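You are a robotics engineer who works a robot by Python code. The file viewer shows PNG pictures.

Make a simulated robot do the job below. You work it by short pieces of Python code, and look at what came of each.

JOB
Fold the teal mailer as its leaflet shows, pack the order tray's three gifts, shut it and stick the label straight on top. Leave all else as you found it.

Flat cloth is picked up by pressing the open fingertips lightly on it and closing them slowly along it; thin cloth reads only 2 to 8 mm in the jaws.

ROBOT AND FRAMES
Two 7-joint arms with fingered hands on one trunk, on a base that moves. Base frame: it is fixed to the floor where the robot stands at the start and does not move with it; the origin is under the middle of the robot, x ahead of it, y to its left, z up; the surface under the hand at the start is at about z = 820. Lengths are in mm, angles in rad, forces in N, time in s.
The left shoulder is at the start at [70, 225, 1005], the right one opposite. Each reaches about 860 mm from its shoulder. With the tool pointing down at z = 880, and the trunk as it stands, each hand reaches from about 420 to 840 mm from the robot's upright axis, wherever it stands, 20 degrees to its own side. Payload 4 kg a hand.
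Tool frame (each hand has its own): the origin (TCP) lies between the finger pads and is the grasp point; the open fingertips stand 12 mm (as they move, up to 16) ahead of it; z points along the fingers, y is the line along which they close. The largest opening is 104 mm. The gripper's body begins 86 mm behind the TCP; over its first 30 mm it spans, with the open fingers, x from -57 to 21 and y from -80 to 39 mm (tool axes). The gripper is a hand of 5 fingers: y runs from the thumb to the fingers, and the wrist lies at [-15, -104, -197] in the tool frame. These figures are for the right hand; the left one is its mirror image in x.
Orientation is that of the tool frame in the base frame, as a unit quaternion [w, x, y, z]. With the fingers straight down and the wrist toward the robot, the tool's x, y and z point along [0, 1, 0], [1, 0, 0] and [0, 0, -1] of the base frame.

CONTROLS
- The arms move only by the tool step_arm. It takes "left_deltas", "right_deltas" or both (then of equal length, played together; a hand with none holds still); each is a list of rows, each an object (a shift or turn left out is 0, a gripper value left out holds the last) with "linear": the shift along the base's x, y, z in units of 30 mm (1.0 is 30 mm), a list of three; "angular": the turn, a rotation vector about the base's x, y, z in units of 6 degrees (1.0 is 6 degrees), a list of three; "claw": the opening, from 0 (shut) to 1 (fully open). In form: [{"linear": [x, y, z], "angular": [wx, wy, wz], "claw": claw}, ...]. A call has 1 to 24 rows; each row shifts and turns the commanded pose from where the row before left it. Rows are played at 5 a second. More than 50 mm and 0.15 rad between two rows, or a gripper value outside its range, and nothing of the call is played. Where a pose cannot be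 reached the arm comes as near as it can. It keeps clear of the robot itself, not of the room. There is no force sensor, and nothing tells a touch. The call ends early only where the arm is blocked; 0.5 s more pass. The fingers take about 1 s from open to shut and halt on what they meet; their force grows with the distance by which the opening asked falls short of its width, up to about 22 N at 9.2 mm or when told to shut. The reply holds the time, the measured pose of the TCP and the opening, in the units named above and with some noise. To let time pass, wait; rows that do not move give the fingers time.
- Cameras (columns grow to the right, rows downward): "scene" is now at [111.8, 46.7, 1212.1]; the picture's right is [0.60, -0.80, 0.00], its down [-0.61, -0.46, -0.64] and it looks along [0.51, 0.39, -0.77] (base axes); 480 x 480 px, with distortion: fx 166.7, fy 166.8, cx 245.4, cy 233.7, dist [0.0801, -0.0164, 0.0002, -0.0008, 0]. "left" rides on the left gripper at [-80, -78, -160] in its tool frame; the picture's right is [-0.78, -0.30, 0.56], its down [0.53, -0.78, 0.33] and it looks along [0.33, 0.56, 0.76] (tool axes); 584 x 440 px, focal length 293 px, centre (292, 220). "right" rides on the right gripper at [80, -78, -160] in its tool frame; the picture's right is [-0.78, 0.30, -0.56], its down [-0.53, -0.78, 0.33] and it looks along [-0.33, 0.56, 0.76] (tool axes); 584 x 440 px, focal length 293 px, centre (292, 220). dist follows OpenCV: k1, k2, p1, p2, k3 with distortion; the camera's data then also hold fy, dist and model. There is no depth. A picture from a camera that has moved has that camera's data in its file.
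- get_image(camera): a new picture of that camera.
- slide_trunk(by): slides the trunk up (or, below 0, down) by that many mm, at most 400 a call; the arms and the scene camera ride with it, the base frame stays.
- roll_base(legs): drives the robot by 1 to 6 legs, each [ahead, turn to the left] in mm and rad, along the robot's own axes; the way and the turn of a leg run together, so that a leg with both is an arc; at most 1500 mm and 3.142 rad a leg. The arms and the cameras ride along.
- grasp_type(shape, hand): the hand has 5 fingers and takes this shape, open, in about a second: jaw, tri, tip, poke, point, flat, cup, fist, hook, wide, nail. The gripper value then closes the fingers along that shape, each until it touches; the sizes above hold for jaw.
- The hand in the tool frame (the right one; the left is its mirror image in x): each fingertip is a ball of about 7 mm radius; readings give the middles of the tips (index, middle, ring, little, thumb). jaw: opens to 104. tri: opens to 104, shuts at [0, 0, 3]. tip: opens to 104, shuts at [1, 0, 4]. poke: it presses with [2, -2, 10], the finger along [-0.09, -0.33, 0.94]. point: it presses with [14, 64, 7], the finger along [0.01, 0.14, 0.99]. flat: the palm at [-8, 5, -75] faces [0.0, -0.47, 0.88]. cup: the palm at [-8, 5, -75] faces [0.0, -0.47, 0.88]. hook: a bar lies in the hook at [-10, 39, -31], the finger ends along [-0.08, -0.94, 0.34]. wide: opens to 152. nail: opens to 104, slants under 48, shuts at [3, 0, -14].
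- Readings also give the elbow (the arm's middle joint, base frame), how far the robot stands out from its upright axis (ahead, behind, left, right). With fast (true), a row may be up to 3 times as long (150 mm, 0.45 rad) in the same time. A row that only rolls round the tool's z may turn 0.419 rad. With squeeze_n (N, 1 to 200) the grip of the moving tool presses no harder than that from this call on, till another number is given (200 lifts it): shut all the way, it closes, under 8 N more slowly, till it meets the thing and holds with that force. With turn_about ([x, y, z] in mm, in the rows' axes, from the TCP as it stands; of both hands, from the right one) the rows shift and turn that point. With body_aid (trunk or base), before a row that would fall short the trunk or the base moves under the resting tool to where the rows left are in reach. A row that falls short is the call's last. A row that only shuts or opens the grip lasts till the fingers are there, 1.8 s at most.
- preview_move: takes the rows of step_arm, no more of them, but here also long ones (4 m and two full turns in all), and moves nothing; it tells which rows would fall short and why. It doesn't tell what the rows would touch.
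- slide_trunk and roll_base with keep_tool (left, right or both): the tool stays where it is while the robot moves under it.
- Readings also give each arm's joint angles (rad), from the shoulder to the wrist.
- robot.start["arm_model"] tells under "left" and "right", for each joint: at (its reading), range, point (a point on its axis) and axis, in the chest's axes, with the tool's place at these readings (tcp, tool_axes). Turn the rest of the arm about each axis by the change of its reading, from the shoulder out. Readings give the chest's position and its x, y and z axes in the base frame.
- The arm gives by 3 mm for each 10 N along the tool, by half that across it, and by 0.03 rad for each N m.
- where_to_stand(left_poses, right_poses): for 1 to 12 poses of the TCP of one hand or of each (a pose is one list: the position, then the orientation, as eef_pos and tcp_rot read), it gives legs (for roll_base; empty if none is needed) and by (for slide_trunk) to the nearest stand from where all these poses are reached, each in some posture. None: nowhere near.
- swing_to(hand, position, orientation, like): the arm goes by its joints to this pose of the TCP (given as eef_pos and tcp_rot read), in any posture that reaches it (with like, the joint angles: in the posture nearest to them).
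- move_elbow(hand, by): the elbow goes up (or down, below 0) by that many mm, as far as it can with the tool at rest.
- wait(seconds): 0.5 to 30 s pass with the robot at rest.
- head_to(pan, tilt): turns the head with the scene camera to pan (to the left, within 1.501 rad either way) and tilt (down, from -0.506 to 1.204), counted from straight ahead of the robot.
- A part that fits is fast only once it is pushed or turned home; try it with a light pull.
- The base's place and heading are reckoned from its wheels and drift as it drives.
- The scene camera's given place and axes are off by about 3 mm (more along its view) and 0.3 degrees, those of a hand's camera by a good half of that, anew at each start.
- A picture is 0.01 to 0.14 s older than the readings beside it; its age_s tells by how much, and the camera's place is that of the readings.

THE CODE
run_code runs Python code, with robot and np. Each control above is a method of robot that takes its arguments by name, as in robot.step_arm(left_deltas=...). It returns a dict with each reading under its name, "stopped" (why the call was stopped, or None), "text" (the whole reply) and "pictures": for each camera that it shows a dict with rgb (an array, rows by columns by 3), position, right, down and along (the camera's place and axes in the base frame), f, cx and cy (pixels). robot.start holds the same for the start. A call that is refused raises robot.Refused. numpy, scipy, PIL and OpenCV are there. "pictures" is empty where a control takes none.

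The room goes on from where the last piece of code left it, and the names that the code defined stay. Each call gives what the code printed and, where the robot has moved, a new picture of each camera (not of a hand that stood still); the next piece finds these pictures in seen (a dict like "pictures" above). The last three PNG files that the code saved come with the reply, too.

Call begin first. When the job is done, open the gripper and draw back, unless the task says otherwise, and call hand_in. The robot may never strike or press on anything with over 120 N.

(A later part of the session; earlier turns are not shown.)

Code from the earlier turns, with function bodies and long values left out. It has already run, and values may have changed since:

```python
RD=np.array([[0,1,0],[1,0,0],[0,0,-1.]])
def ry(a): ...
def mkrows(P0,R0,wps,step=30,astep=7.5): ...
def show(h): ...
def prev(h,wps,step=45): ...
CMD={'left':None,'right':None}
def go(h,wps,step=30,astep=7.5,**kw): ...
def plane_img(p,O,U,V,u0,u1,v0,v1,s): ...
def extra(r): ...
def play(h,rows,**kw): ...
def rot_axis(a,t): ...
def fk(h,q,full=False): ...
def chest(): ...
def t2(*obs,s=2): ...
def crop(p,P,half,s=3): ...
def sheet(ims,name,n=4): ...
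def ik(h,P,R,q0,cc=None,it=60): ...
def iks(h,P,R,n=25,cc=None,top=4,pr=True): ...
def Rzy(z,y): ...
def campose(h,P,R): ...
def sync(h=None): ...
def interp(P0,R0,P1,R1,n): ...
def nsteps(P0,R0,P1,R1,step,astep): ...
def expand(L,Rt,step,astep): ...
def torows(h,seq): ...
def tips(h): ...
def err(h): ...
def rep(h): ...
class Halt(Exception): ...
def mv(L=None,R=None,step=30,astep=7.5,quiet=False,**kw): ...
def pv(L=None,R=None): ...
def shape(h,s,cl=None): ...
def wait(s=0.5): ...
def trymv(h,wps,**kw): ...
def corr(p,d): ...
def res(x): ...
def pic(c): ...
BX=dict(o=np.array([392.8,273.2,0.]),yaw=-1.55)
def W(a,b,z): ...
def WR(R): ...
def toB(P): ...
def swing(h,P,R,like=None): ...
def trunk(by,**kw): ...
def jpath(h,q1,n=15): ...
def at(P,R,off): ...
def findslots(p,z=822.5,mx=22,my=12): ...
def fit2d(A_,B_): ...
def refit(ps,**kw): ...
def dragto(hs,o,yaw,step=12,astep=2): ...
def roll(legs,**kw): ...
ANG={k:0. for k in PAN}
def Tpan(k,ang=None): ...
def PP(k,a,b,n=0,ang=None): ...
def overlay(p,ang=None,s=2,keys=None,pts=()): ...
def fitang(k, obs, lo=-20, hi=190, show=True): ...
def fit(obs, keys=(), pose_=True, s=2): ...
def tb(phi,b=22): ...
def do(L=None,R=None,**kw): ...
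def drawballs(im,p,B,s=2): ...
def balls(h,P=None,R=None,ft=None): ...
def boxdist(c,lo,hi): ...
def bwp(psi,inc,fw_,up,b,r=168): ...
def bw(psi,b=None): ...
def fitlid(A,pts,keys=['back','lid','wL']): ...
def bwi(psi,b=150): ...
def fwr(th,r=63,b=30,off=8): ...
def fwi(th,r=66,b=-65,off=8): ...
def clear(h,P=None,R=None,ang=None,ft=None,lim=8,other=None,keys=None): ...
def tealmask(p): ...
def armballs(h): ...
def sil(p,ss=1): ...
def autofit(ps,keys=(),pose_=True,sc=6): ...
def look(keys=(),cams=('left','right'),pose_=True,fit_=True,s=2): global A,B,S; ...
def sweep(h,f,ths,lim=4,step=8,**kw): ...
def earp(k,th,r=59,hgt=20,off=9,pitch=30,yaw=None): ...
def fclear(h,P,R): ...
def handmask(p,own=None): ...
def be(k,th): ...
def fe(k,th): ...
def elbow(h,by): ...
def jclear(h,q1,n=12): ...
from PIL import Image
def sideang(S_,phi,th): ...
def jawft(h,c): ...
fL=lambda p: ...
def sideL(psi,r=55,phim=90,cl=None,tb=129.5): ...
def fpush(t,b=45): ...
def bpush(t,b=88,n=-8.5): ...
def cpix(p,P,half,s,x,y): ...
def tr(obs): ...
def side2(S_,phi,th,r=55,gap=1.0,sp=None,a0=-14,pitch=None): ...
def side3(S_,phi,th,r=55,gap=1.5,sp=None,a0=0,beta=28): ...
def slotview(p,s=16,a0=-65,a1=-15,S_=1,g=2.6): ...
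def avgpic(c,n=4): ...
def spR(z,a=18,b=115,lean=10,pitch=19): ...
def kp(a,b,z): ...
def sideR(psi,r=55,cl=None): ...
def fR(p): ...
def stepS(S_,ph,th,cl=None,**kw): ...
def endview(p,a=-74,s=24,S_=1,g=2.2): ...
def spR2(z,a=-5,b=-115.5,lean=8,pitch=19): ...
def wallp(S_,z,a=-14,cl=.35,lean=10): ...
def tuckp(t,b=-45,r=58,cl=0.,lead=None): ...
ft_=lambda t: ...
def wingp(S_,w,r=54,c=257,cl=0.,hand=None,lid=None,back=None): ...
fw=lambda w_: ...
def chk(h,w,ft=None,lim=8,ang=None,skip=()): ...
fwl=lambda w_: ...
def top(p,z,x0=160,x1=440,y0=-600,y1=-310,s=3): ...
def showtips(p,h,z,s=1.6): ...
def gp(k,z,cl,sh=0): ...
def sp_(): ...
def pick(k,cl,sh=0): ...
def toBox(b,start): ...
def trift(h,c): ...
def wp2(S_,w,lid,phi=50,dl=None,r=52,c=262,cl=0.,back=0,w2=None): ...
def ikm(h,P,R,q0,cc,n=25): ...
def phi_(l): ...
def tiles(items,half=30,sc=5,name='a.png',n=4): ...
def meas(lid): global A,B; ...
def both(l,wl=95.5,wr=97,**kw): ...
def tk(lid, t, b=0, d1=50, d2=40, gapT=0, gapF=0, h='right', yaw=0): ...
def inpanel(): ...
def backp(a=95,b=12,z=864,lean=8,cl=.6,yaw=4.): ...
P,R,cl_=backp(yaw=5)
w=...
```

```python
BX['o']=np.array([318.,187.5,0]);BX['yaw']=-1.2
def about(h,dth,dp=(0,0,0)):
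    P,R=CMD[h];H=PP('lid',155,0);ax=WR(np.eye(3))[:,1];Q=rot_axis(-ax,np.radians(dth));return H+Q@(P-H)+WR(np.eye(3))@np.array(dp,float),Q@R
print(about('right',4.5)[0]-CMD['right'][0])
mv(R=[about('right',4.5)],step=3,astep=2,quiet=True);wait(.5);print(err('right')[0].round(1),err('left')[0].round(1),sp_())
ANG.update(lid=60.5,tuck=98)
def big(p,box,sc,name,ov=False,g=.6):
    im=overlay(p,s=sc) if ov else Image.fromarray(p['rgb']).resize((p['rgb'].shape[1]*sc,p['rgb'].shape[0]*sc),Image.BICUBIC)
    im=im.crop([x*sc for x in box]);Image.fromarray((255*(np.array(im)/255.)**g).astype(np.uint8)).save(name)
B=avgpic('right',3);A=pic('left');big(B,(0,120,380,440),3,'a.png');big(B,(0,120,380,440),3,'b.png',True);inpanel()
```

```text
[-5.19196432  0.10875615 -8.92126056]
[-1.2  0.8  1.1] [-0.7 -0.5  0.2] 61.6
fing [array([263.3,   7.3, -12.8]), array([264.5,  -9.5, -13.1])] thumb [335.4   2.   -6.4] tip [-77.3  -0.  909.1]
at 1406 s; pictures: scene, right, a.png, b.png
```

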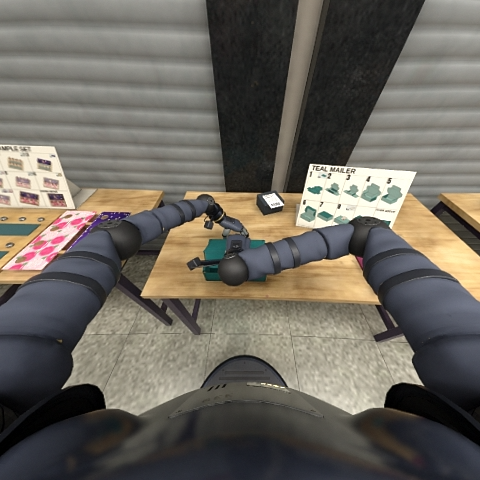

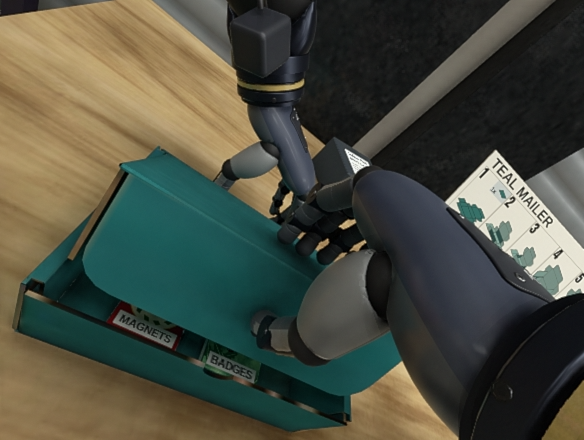

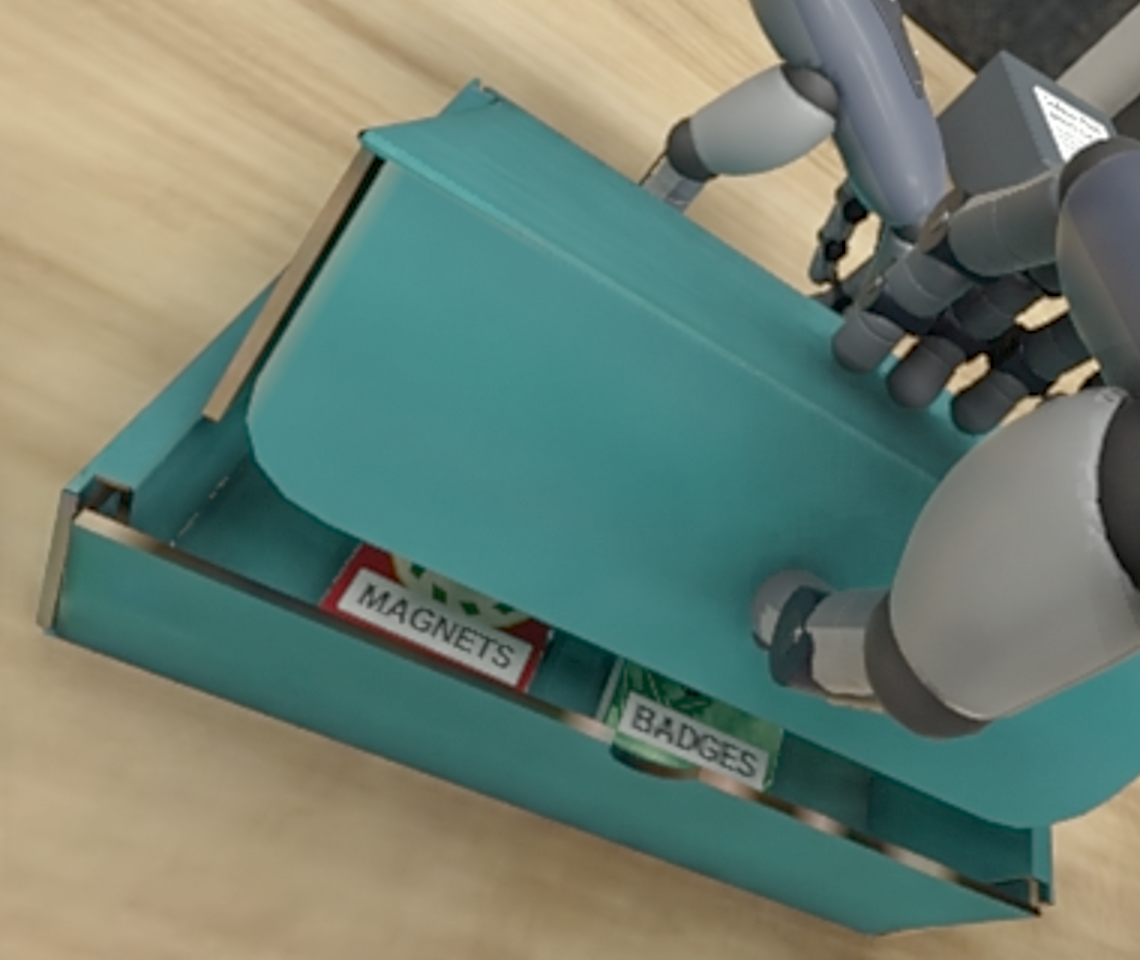

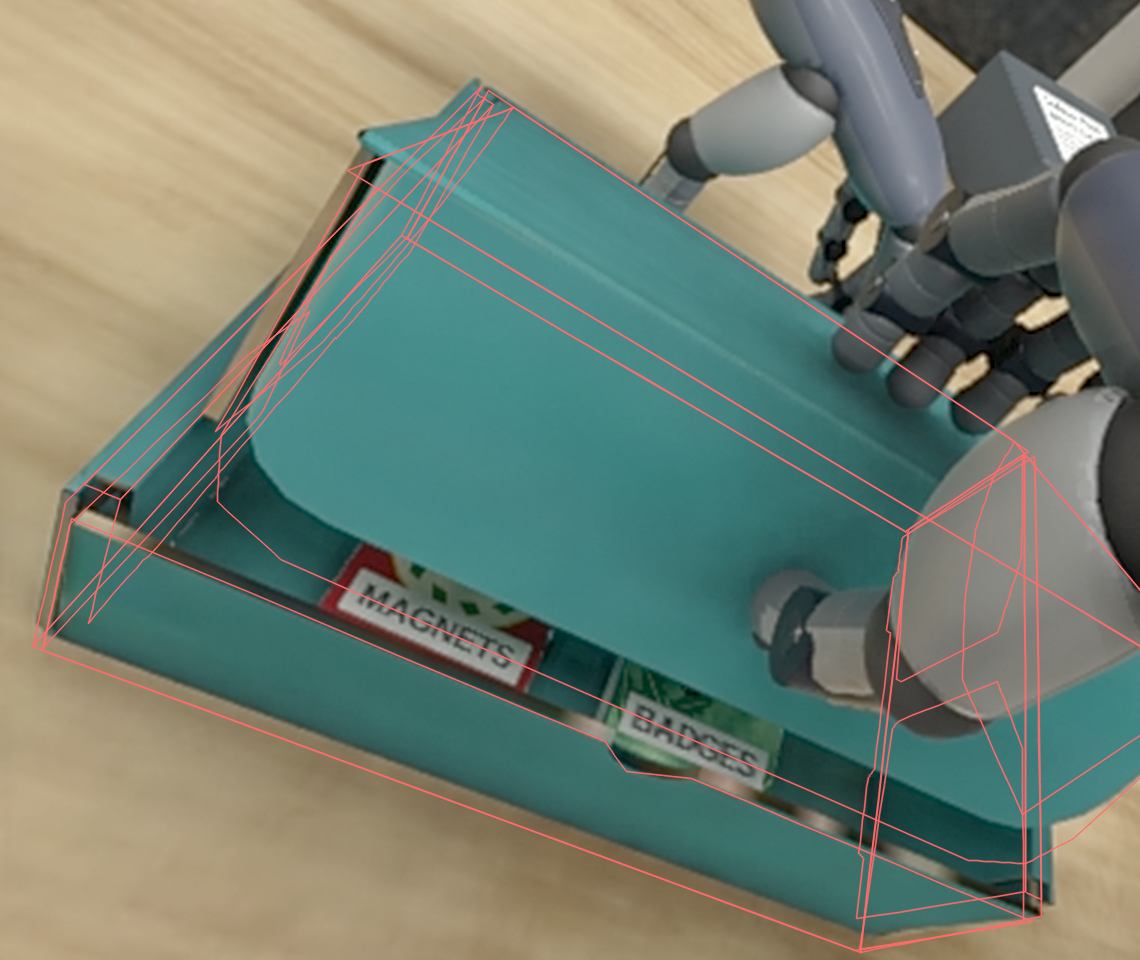

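```python
f=lambda x,y:((x+.5)/3-.5,120+(y+.5)/3-.5)
obs=[(B,'lid',304,108.5,*f(366,140)),(B,'tuck',358,104,*f(249,420)),(B,'tuck',377,85,*f(330,525)),(B,'tuck',377,-85,*f(995,823)),(B,'front',-78,117,*f(57,630)),(B,'front',-78,-117,*f(880,930)),(B,'front',-155,117,*f(82,518)),(B,'front',-155,-117,*f(1038,910)),(B,'back',155,117,*f(483,88))]
fit(obs,('lid','tuck','front','back'),s=1);inpanel();print(toB(PP('front',-155,0,1.5)).round(1),toB(PP('lid',155,0)).round(1))
big(B,(0,120,380,440),3,'b.png',True)
```

```text
o [323.2 186.7] yaw -0.4 {'lid': np.float64(51.6), 'tuck': np.float64(105.0), 'front': np.float64(86.6), 'back': np.float64(93.9)} res [2.  4.4 4.7 2.  2.9 5.6 1.4 0.9 2.8]
fing [array([261.9,   8.2,  -8.2]), array([263.3,  -8.6,  -8.3])] thumb [342.2   3.8  -8.2] tip [-75.8   0.  914.2]
[-81.1   0.  898.5] [ 72.7   0.  898.3]
at 1406 s; pictures: b.png
```

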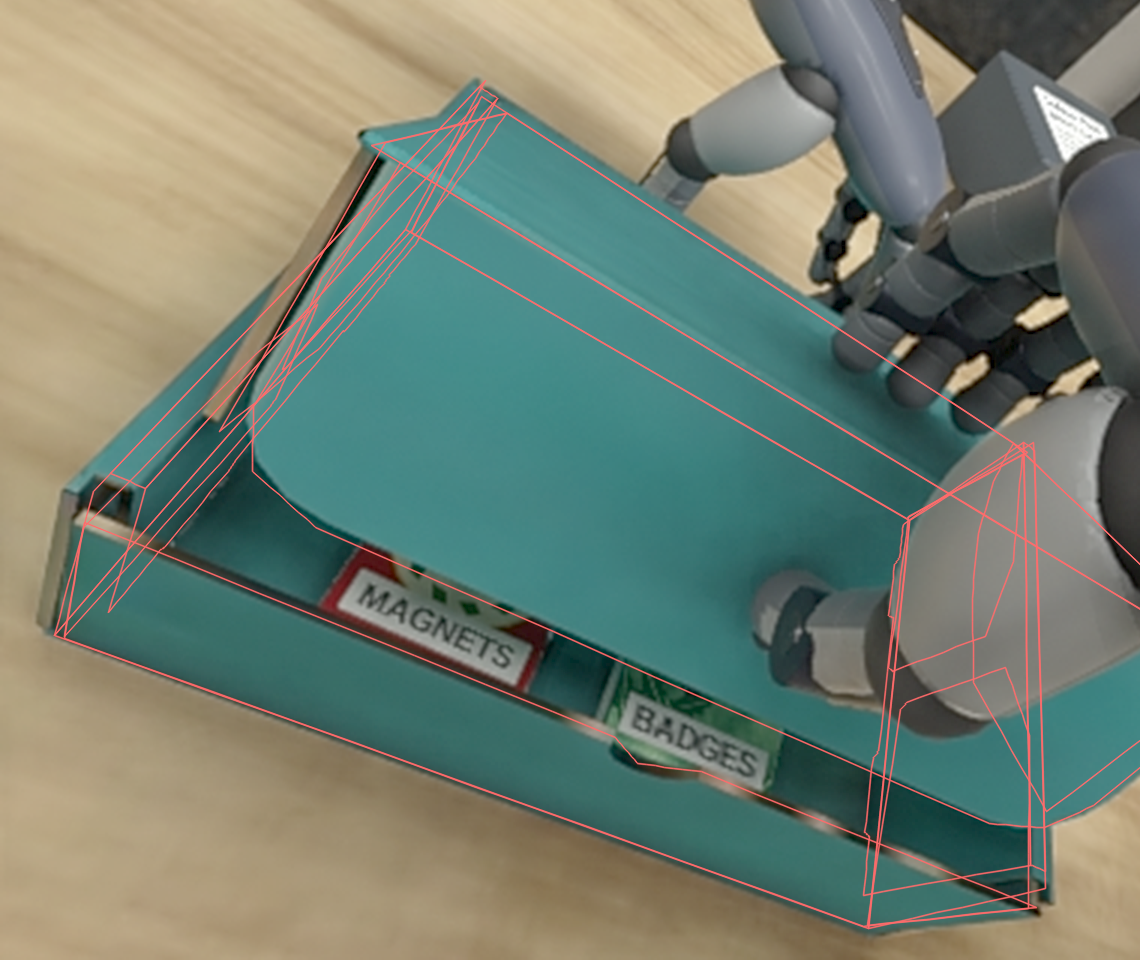

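```python
for i in range(2):
    mv(R=[about('right',4)],step=3,astep=2,quiet=True);wait(.5);e=err('right')[0];print(e.round(1),err('left')[0].round(1),sp_())
    if np.linalg.norm(e)>5: break
ANG['lid']+=4*(i+1)
B=avgpic('right',3);A=pic('left');big(B,(0,120,380,440),3,'a.png');big(B,(0,120,380,440),3,'b.png',True);inpanel()
```

```text
[ 0.2 -0.7  1.1] [-0.7 -0.4  0.1] 62.8
[-0.9 -1.1  2.9] [-0.6 -0.3  0.1] 62.8
fing [array([262.4,   6.4, -10.3]), array([263.8, -10.4, -10.4])] thumb [340.7   1.5  -9.2] tip [-76.6   0.  893.4]
at 1410 s; pictures: scene, right, a.png, b.png
```

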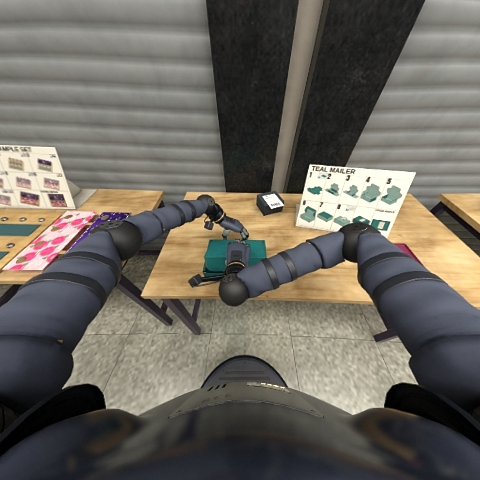

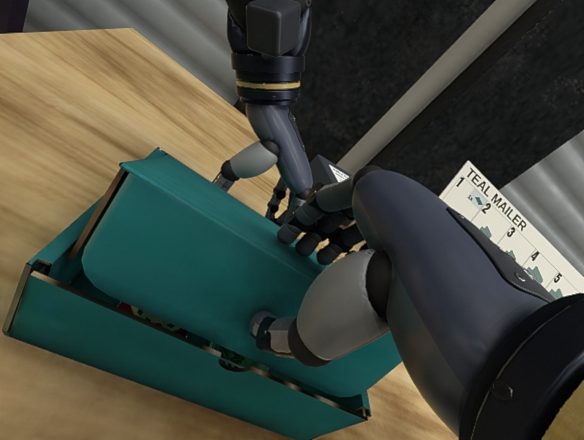

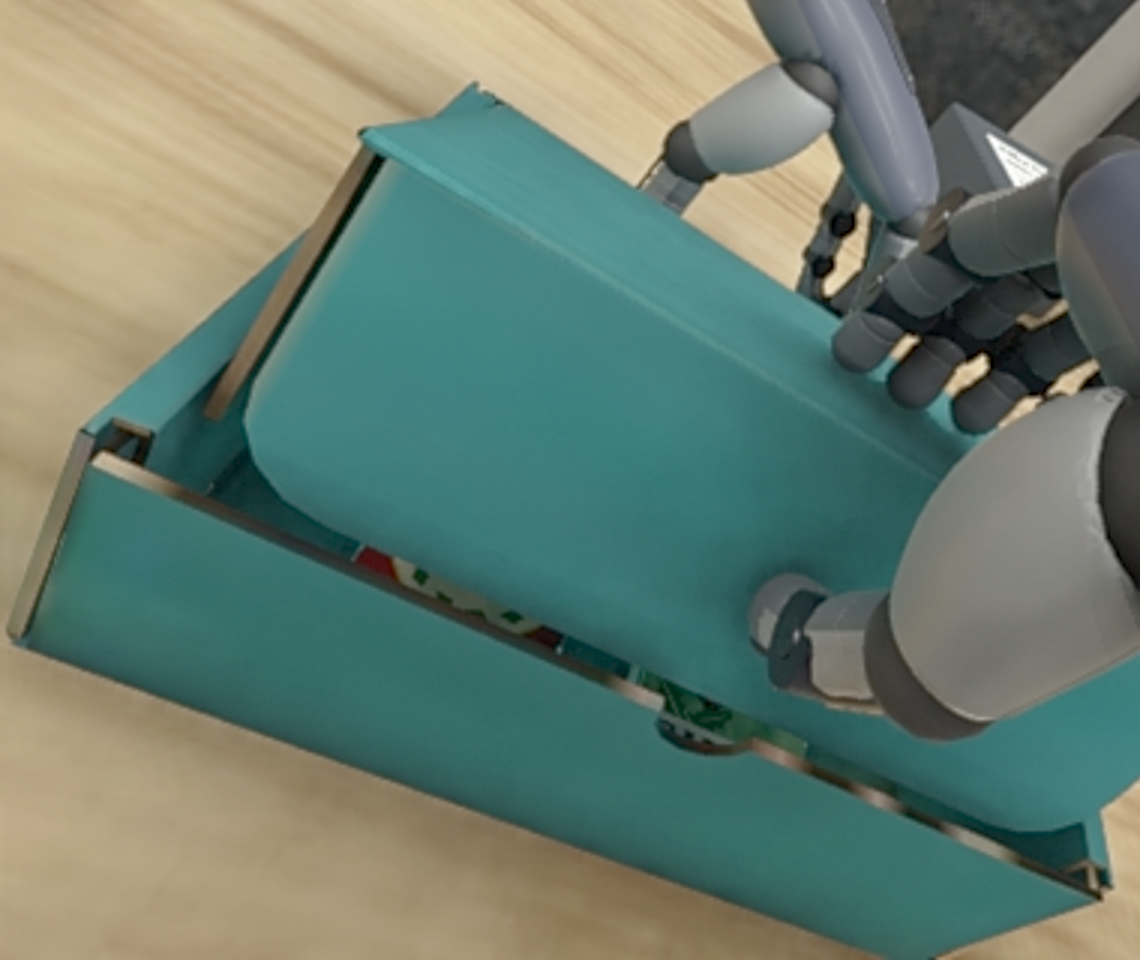

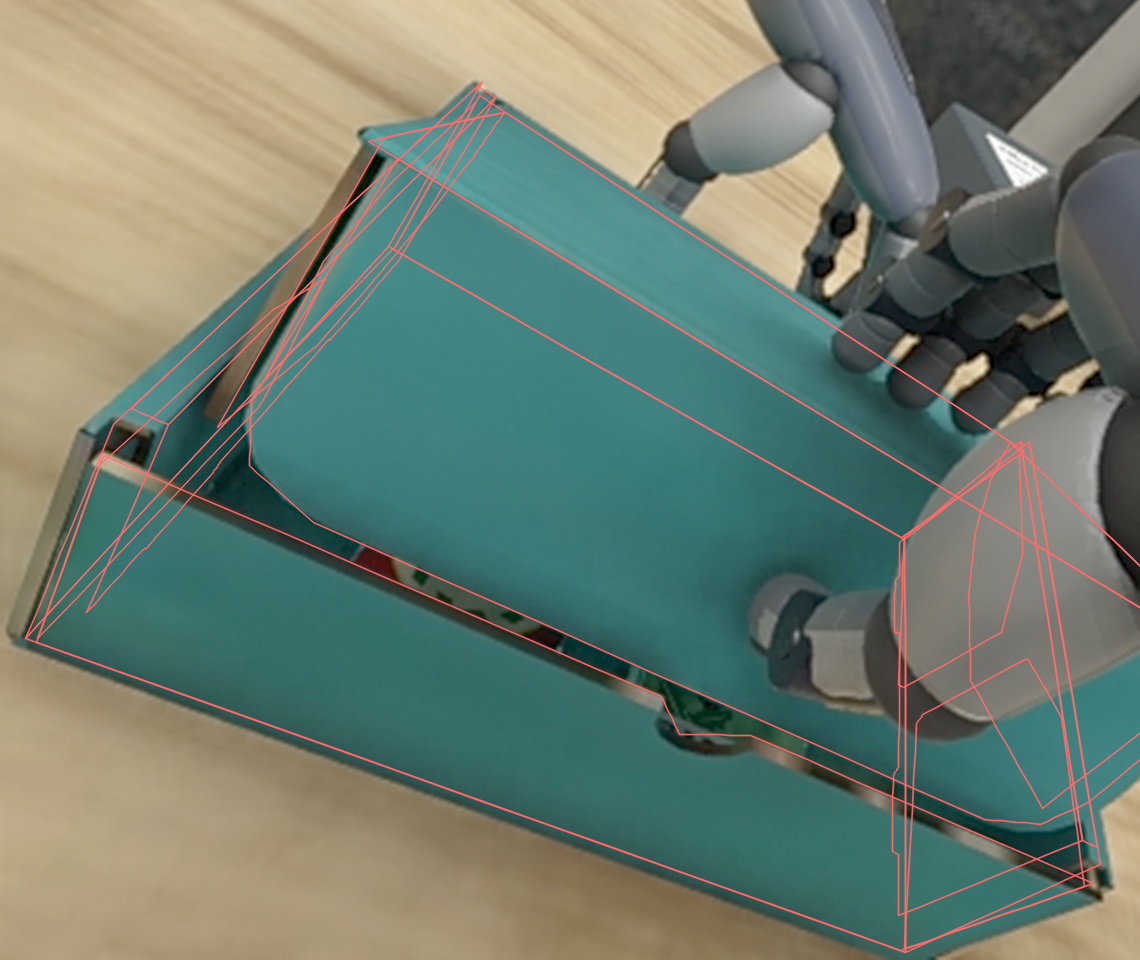

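```python
show('right')
for i in range(2):
    do(R=[about('right',3.5)],step=3,astep=2,quiet=True);wait(.5);e=err('right')[0];print(e.round(1),err('left')[0].round(1),sp_())
    if np.linalg.norm(e)>5.5: break
ANG['lid']+=3.5*(i+1)
B=avgpic('right',3);A=pic('left');big(B,(0,120,380,440),3,'a.png');big(B,(0,120,380,440),3,'b.png',True);inpanel();print(clear('right',lim=10,other=balls('left')),ANG['lid'],[toB(t).round(1) for t in tips('right')])
```

```text
right P [273.8 188.  946.6] y [ 0.91 -0.02  0.42] z [ 0.42 -0.   -0.91] w 47.7 q [ 1.26  0.18 -1.89  2.01  0.13 -1.8   1.92] el [186.2, -111.2, 1148.6]
PV ['every row is in reach']
[-0.8 -1.2  1.6] [-0.6 -0.3  0.1] 62.8
PV ['every row is in reach']
[-1.6 -0.3  1.3] [-0.6 -0.3  0.2] 64.4
fing [array([262.2,   7. ,  -8.7]), array([263.7,  -9.8,  -8.8])] thumb [342.8   1.9 -11. ] tip [-74.9  -0.  875.2]
[(0, 'tip0', 'lid'), (0, 'tip1', 'lid'), (2, 'thumb', 'tuck'), (3, 'tip2', 'lid'), (6, 'thumb', 'front')] 66.6408416849475 [array([-25.5,   7. , 942.2]), array([-26.9,  -9.8, 942.8]), array([-28.6, -26.2, 946.7]), array([-33.5, -41.2, 957.9]), array([-81.7,   1.9, 910. ])]
at 1413 s; pictures: scene, right, a.png, b.png
```

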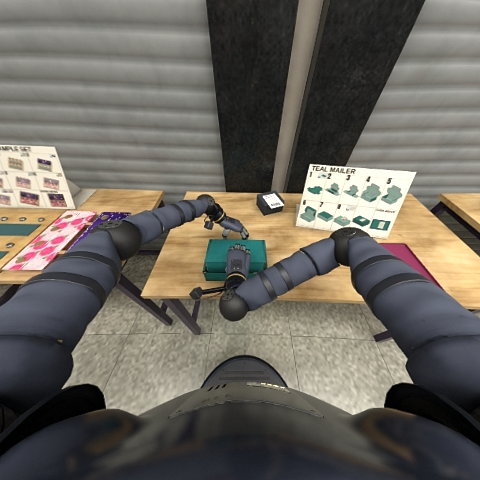

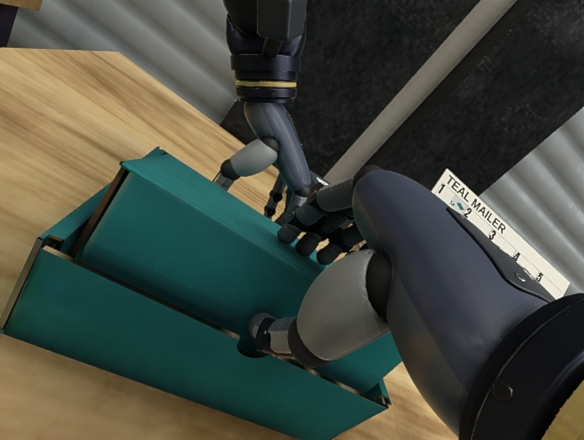

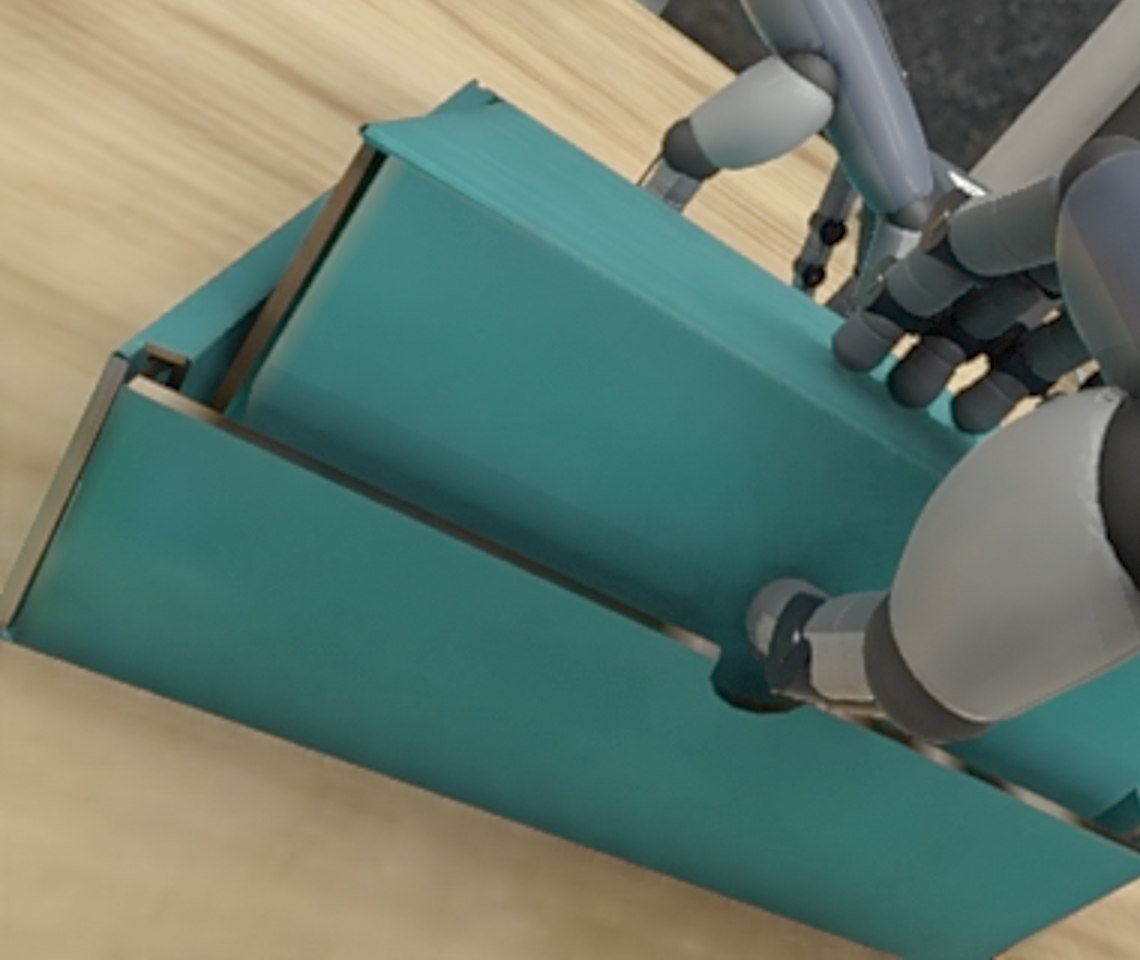

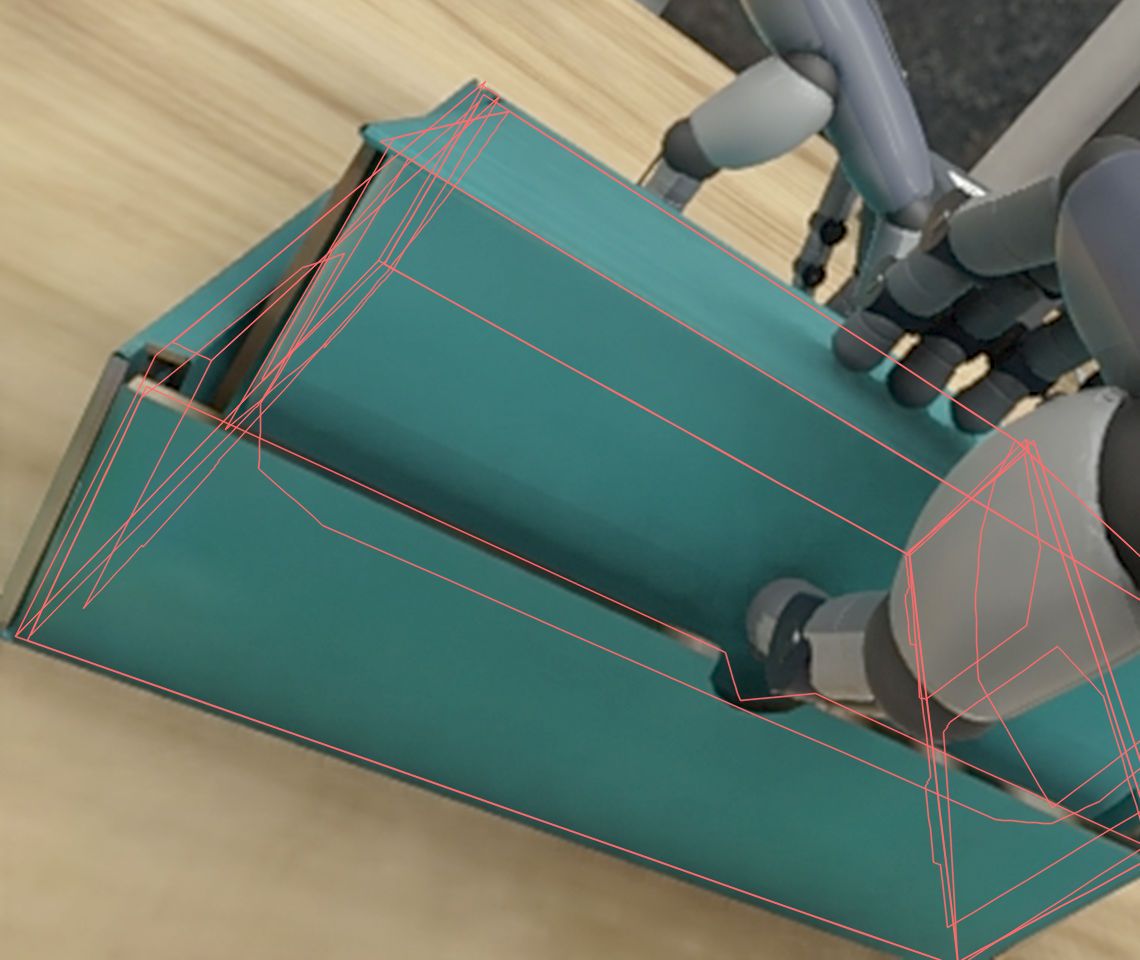

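```python
def lp(lid,c=265,b=-2,pitch=22,cl=.85,n=-8.5):
    a=dict(ANG);a['lid']=lid;R=WR(ry(-pitch)@RD);f=jawft('right',cl);return at(PP('lid',c,b,n,a),R,(f[0]+f[1])/2),R,cl
l0=ANG['lid'];P,R=CMD['right'];p0=np.degrees(np.arcsin(R[2,1]));print(p0,lp(l0,263,pitch=p0,cl=.45)[0]-P)
w=[lp(l0,263,pitch=p0-2,cl=.55),lp(l0+1,263,pitch=p0-5,cl=.68),lp(l0+2,264,pitch=22,cl=.85)]
if pv(R=w+[lp(86,265,pitch=16)]):
    for x in w: mv(R=[x],step=6,astep=4,quiet=True)
    mv(L=[(CMD['left'][0]+[4,0,0],None)],quiet=True)
    wait(.5);rep('right');ANG['lid']=l0+2
    B=avgpic('right',2);big(B,(0,120,380,440),3,'a.png',True)
```

```text
31.97593824486644 [-1.10006877 -1.63598622  1.02617285]
PV ['every row is in reach']
R [246.  187.8 923.1] err [ 0.4  0.1 -0.2] [-0.1 -0.3 -0.2] w 90.6 t 1416.5
at 1416 s; pictures: scene, right, a.png
```

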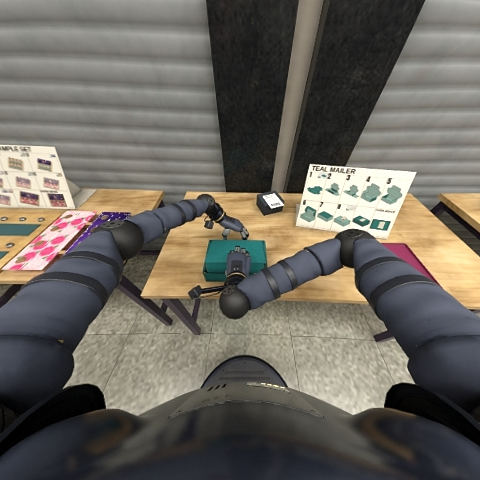

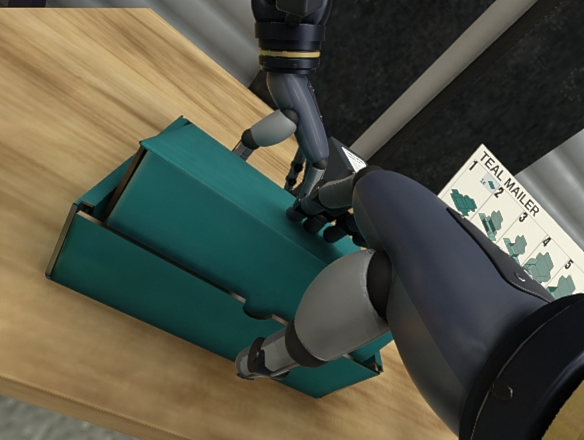

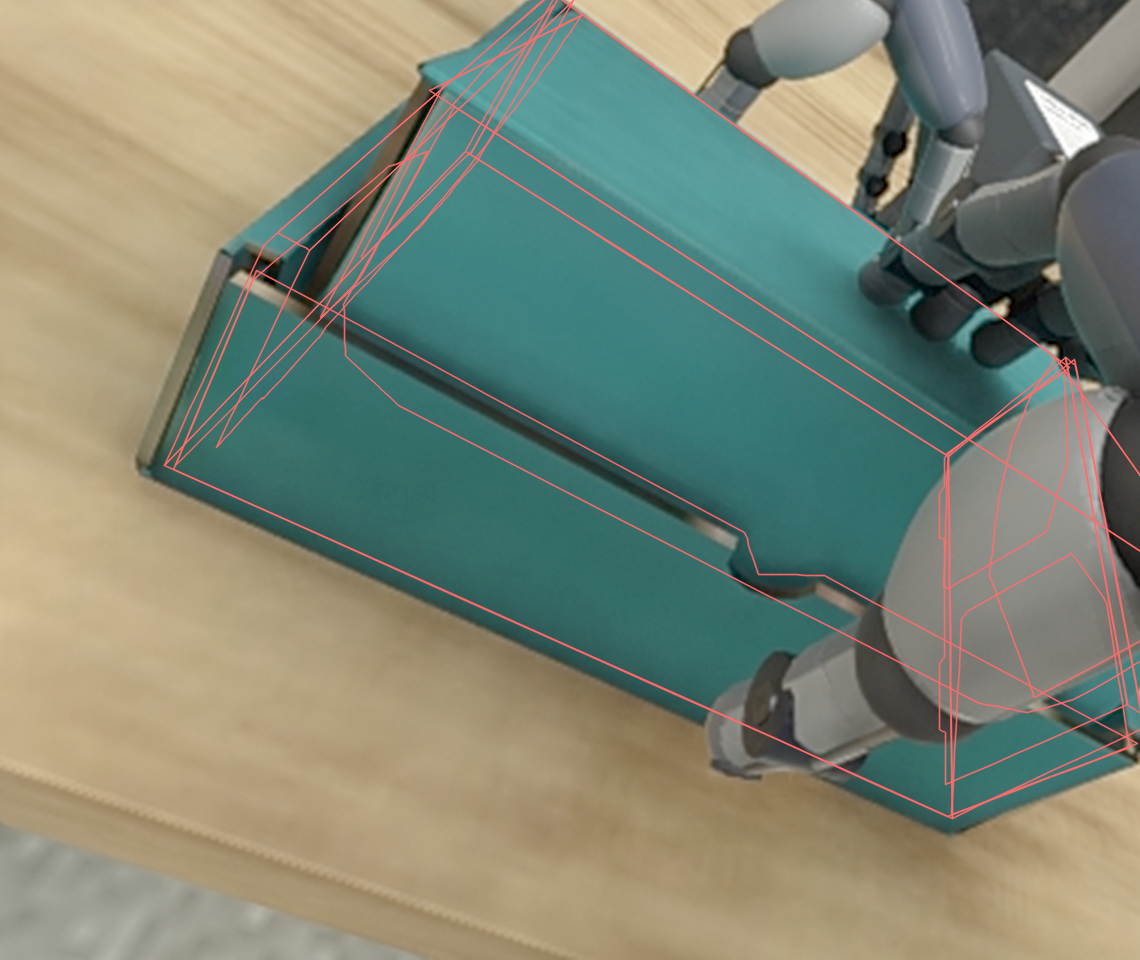

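```python
for l in (72,76,80,83,85):
    mv(R=[lp(l,265,pitch=np.interp(l,[68,86],[22,16]))],step=4,astep=3,quiet=True);wait(.5);e=err('right')[0];print(l,e.round(1),sp_(),[toB(t).round(1) for t in tips('right')[:2]])
    if np.linalg.norm(e)>5.5: break
ANG.update(lid=l,tuck=90)
look(fit_=False)
```

```text
72 [ 0.5  0.2 -0.2] 103.5 [array([-31.2,   6.7, 932.2]), array([-31.6, -10.9, 932.6])]
76 [ 0.2 -0.2  0.9] 103.5 [array([-33.7,   6.2, 925.9]), array([-34.1, -11.4, 926.3])]
80 [ 0.8 -0.5  0.5] 103.7 [array([-34.8,   6.1, 917.8]), array([-34.9, -10.9, 918.7])]
83 [ 1.1 -0.2  0.1] 103.6 [array([-35. ,   5.7, 912.4]), array([-36.1, -10.3, 912. ])]
85 [ 0.1 -2.2 -0. ] 104.4 [array([-36.8,   4.8, 908.7]), array([-36. , -12.3, 909.5])]
at 1423 s; pictures: scene, right, a.png, b.png
```

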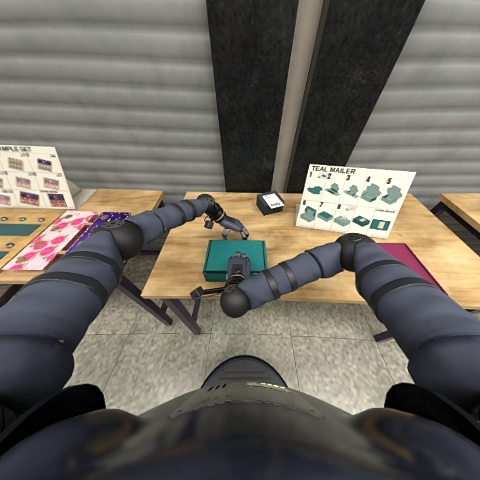

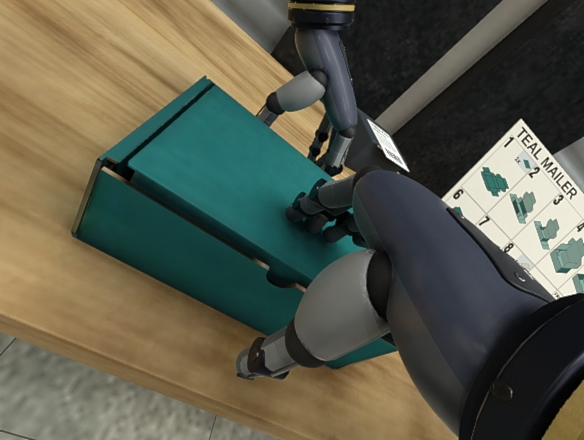

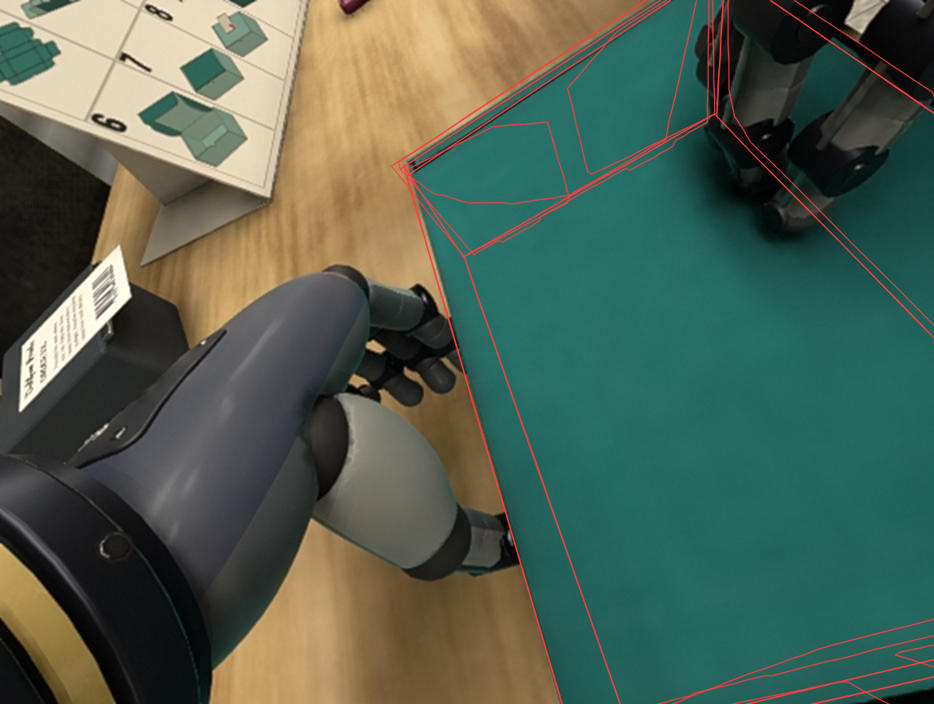

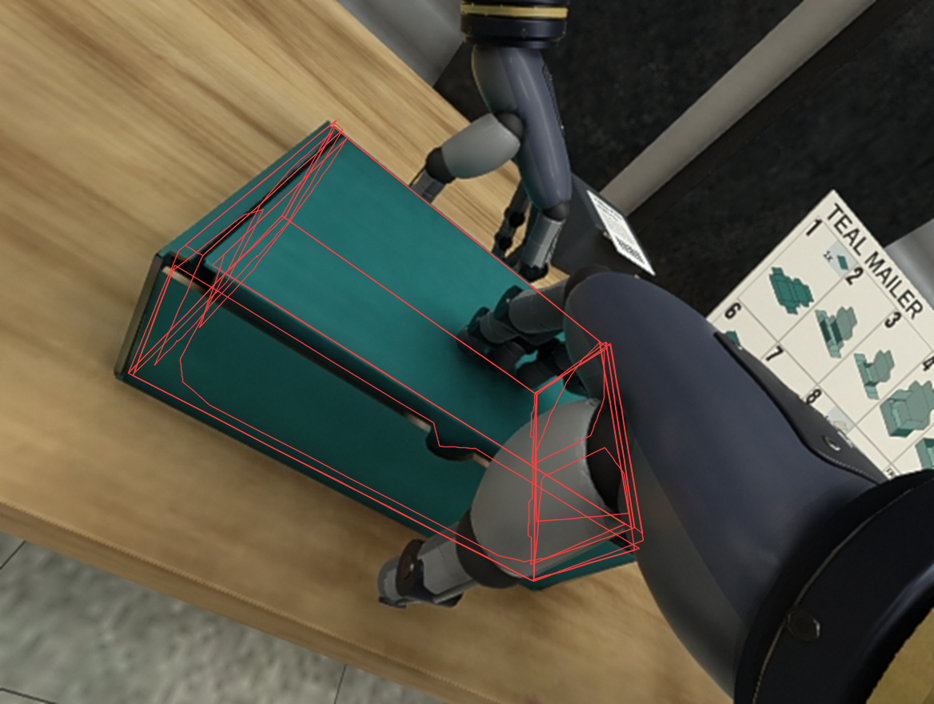

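```python
for l in (86,87,88,89,90):
    mv(R=[lp(l,265,pitch=16)],step=4,astep=3,quiet=True);wait(.5);e=err('right')[0];print(l,e.round(1),sp_(),[toB(t).round(1) for t in tips('right')[:2]])
    if e[2]>2.4: break
B=avgpic('right',3);big(B,(40,50,420,390),3,'a.png')
```

```text
86 [-0.4  0.2  0.1] 104.0 [array([-36.8,   6.2, 906.8]), array([-37.9, -10.4, 906.8])]
87 [0.4 1.2 0.7] 104.0 [array([-36.3,   7.3, 905.5]), array([-37.3,  -9.3, 905.5])]
88 [1.1 0.  1.4] 104.0 [array([-35.7,   6.1, 904.5]), array([-36.7, -10.5, 904.5])]
89 [-0.7  0.1  2.7] 104.5 [array([-37.5,   6.2, 903.9]), array([-37.6, -10.6, 904.1])]
at 1427 s; pictures: scene, right, a.png
```

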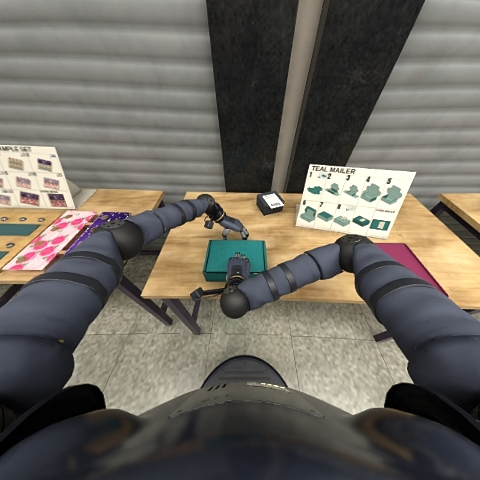

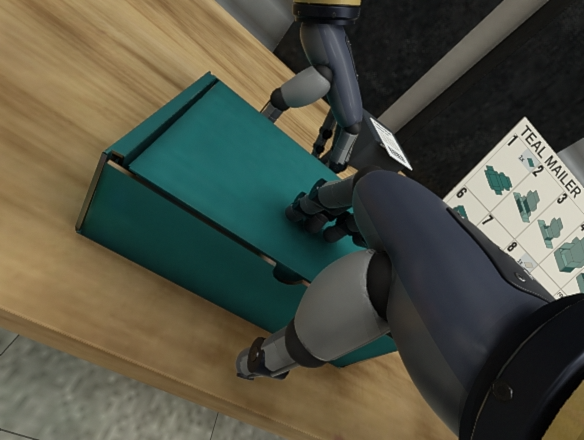

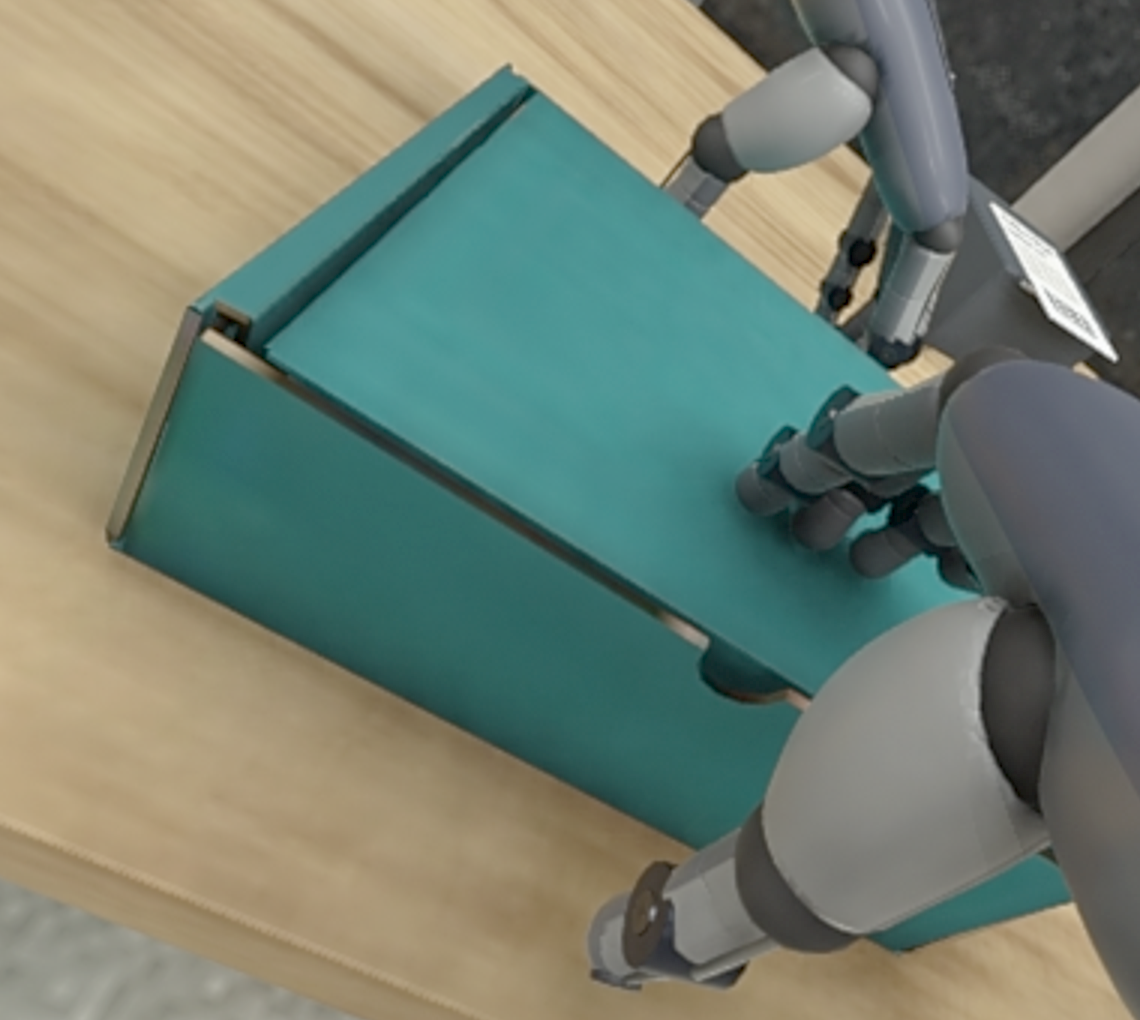

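```python
wait(4)
P,R=CMD['right']
mv(R=[(P+[0,0,16],R,.85)],step=2,quiet=True);wait(2)
B=avgpic('right',3);big(B,(40,50,420,390),3,'a.png');print([toB(t).round(1) for t in tips('right')[:2]])
```

```text
[array([-36.6,   5. , 916.2]), array([-38.2, -11.7, 916.6])]
at 1435 s; pictures: scene, right, a.png
```

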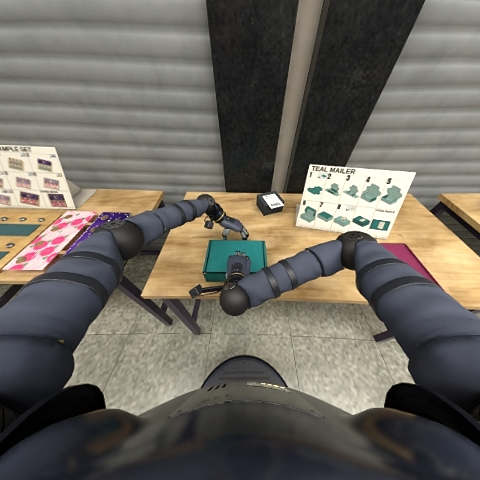

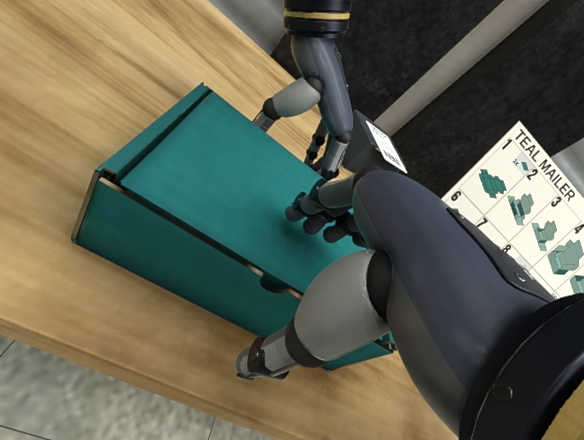

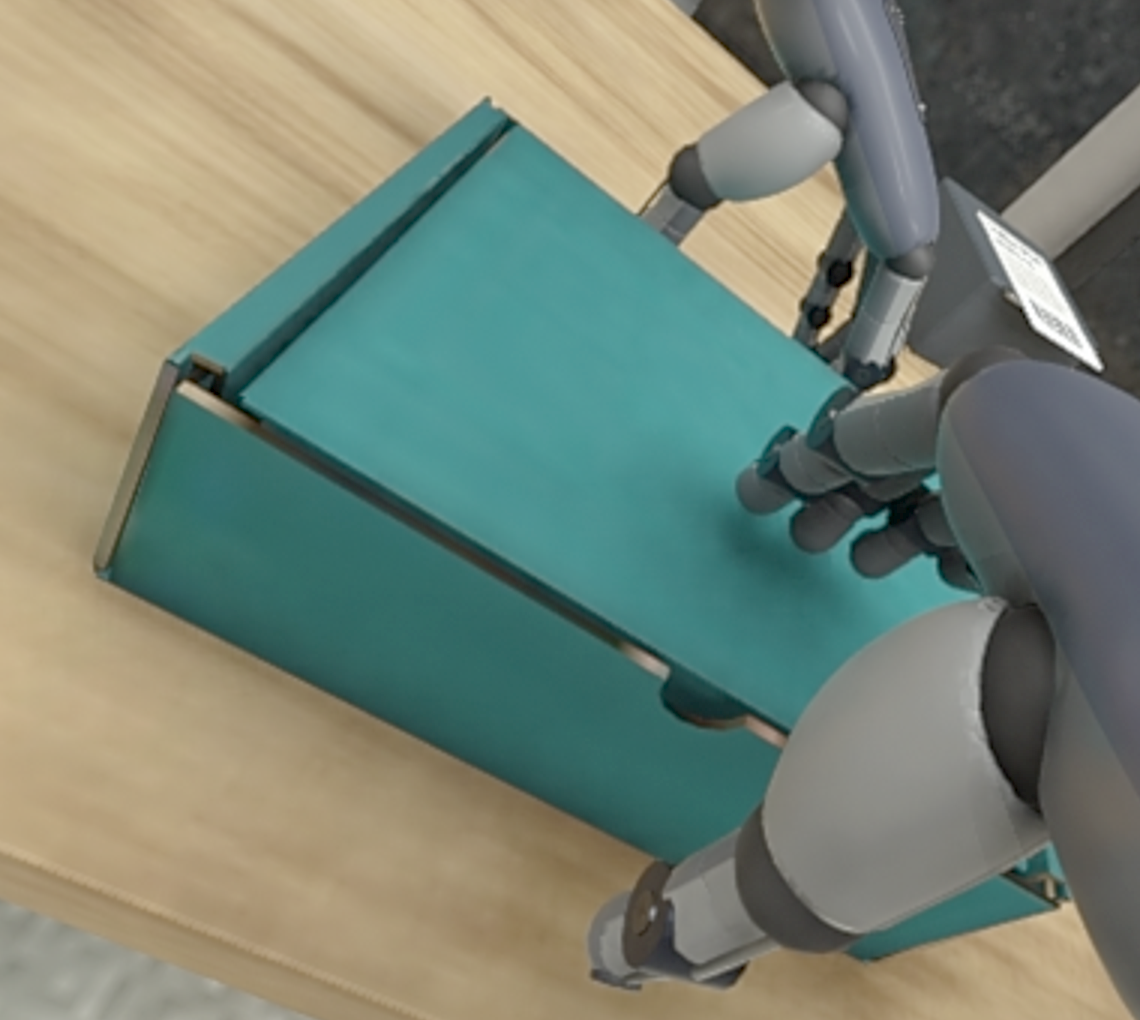

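```python
PL,RL=CMD['left'];P,R=CMD['right']
do(L=[(PL+[14,0,0],RL,.6),(PL+[14,40,75],RL,.6),(np.array([370,400,985.]),RL,.6)],R=[(P+[0,0,25],R,.85),(P+[10,-30,70],WR(ry(-8)@RD),.85),(np.array([290,90,1010.]),RD,.85)],step=16)
wait(15);show('left');show('right')
ANG.update(back=91,lid=89.5,tuck=89,front=88.5)
look(('lid',),cams=('left','right','scene'))
```

```text
PV ['every row is in reach']
L [371.3 400.3 985.4] err [1.3 0.3 0.4] [-0.1 -0.3 -0.1] w 61.5 t 1439.1
R [ 291.    90.  1009.7] err [ 1.   0.  -0.3] [-0.1  0.1 -0.2] w 90.7 t 1439.1
left P [371.2 399.7 984.6] y [ 0.06 -1.   -0.01] z [-0.13  0.   -0.99] w 61.5 q [ 1.43  0.82 -1.57  1.19 -0.97  1.31  1.92] el [116.4, 600.1, 1220.4]
right P [ 290.5   89.9 1009.5] y [ 1. -0. -0.] z [-0. -0. -1.] w 90.7 q [ 1.4   0.56 -1.54  2.12  0.77 -1.58  1.55] el [157.6, -234.2, 1204.6]
fit o [323.  187.3] yaw -0.1 {'lid': 88.9}
at 1454 s; pictures: scene, right, left, a.png, b.png
```

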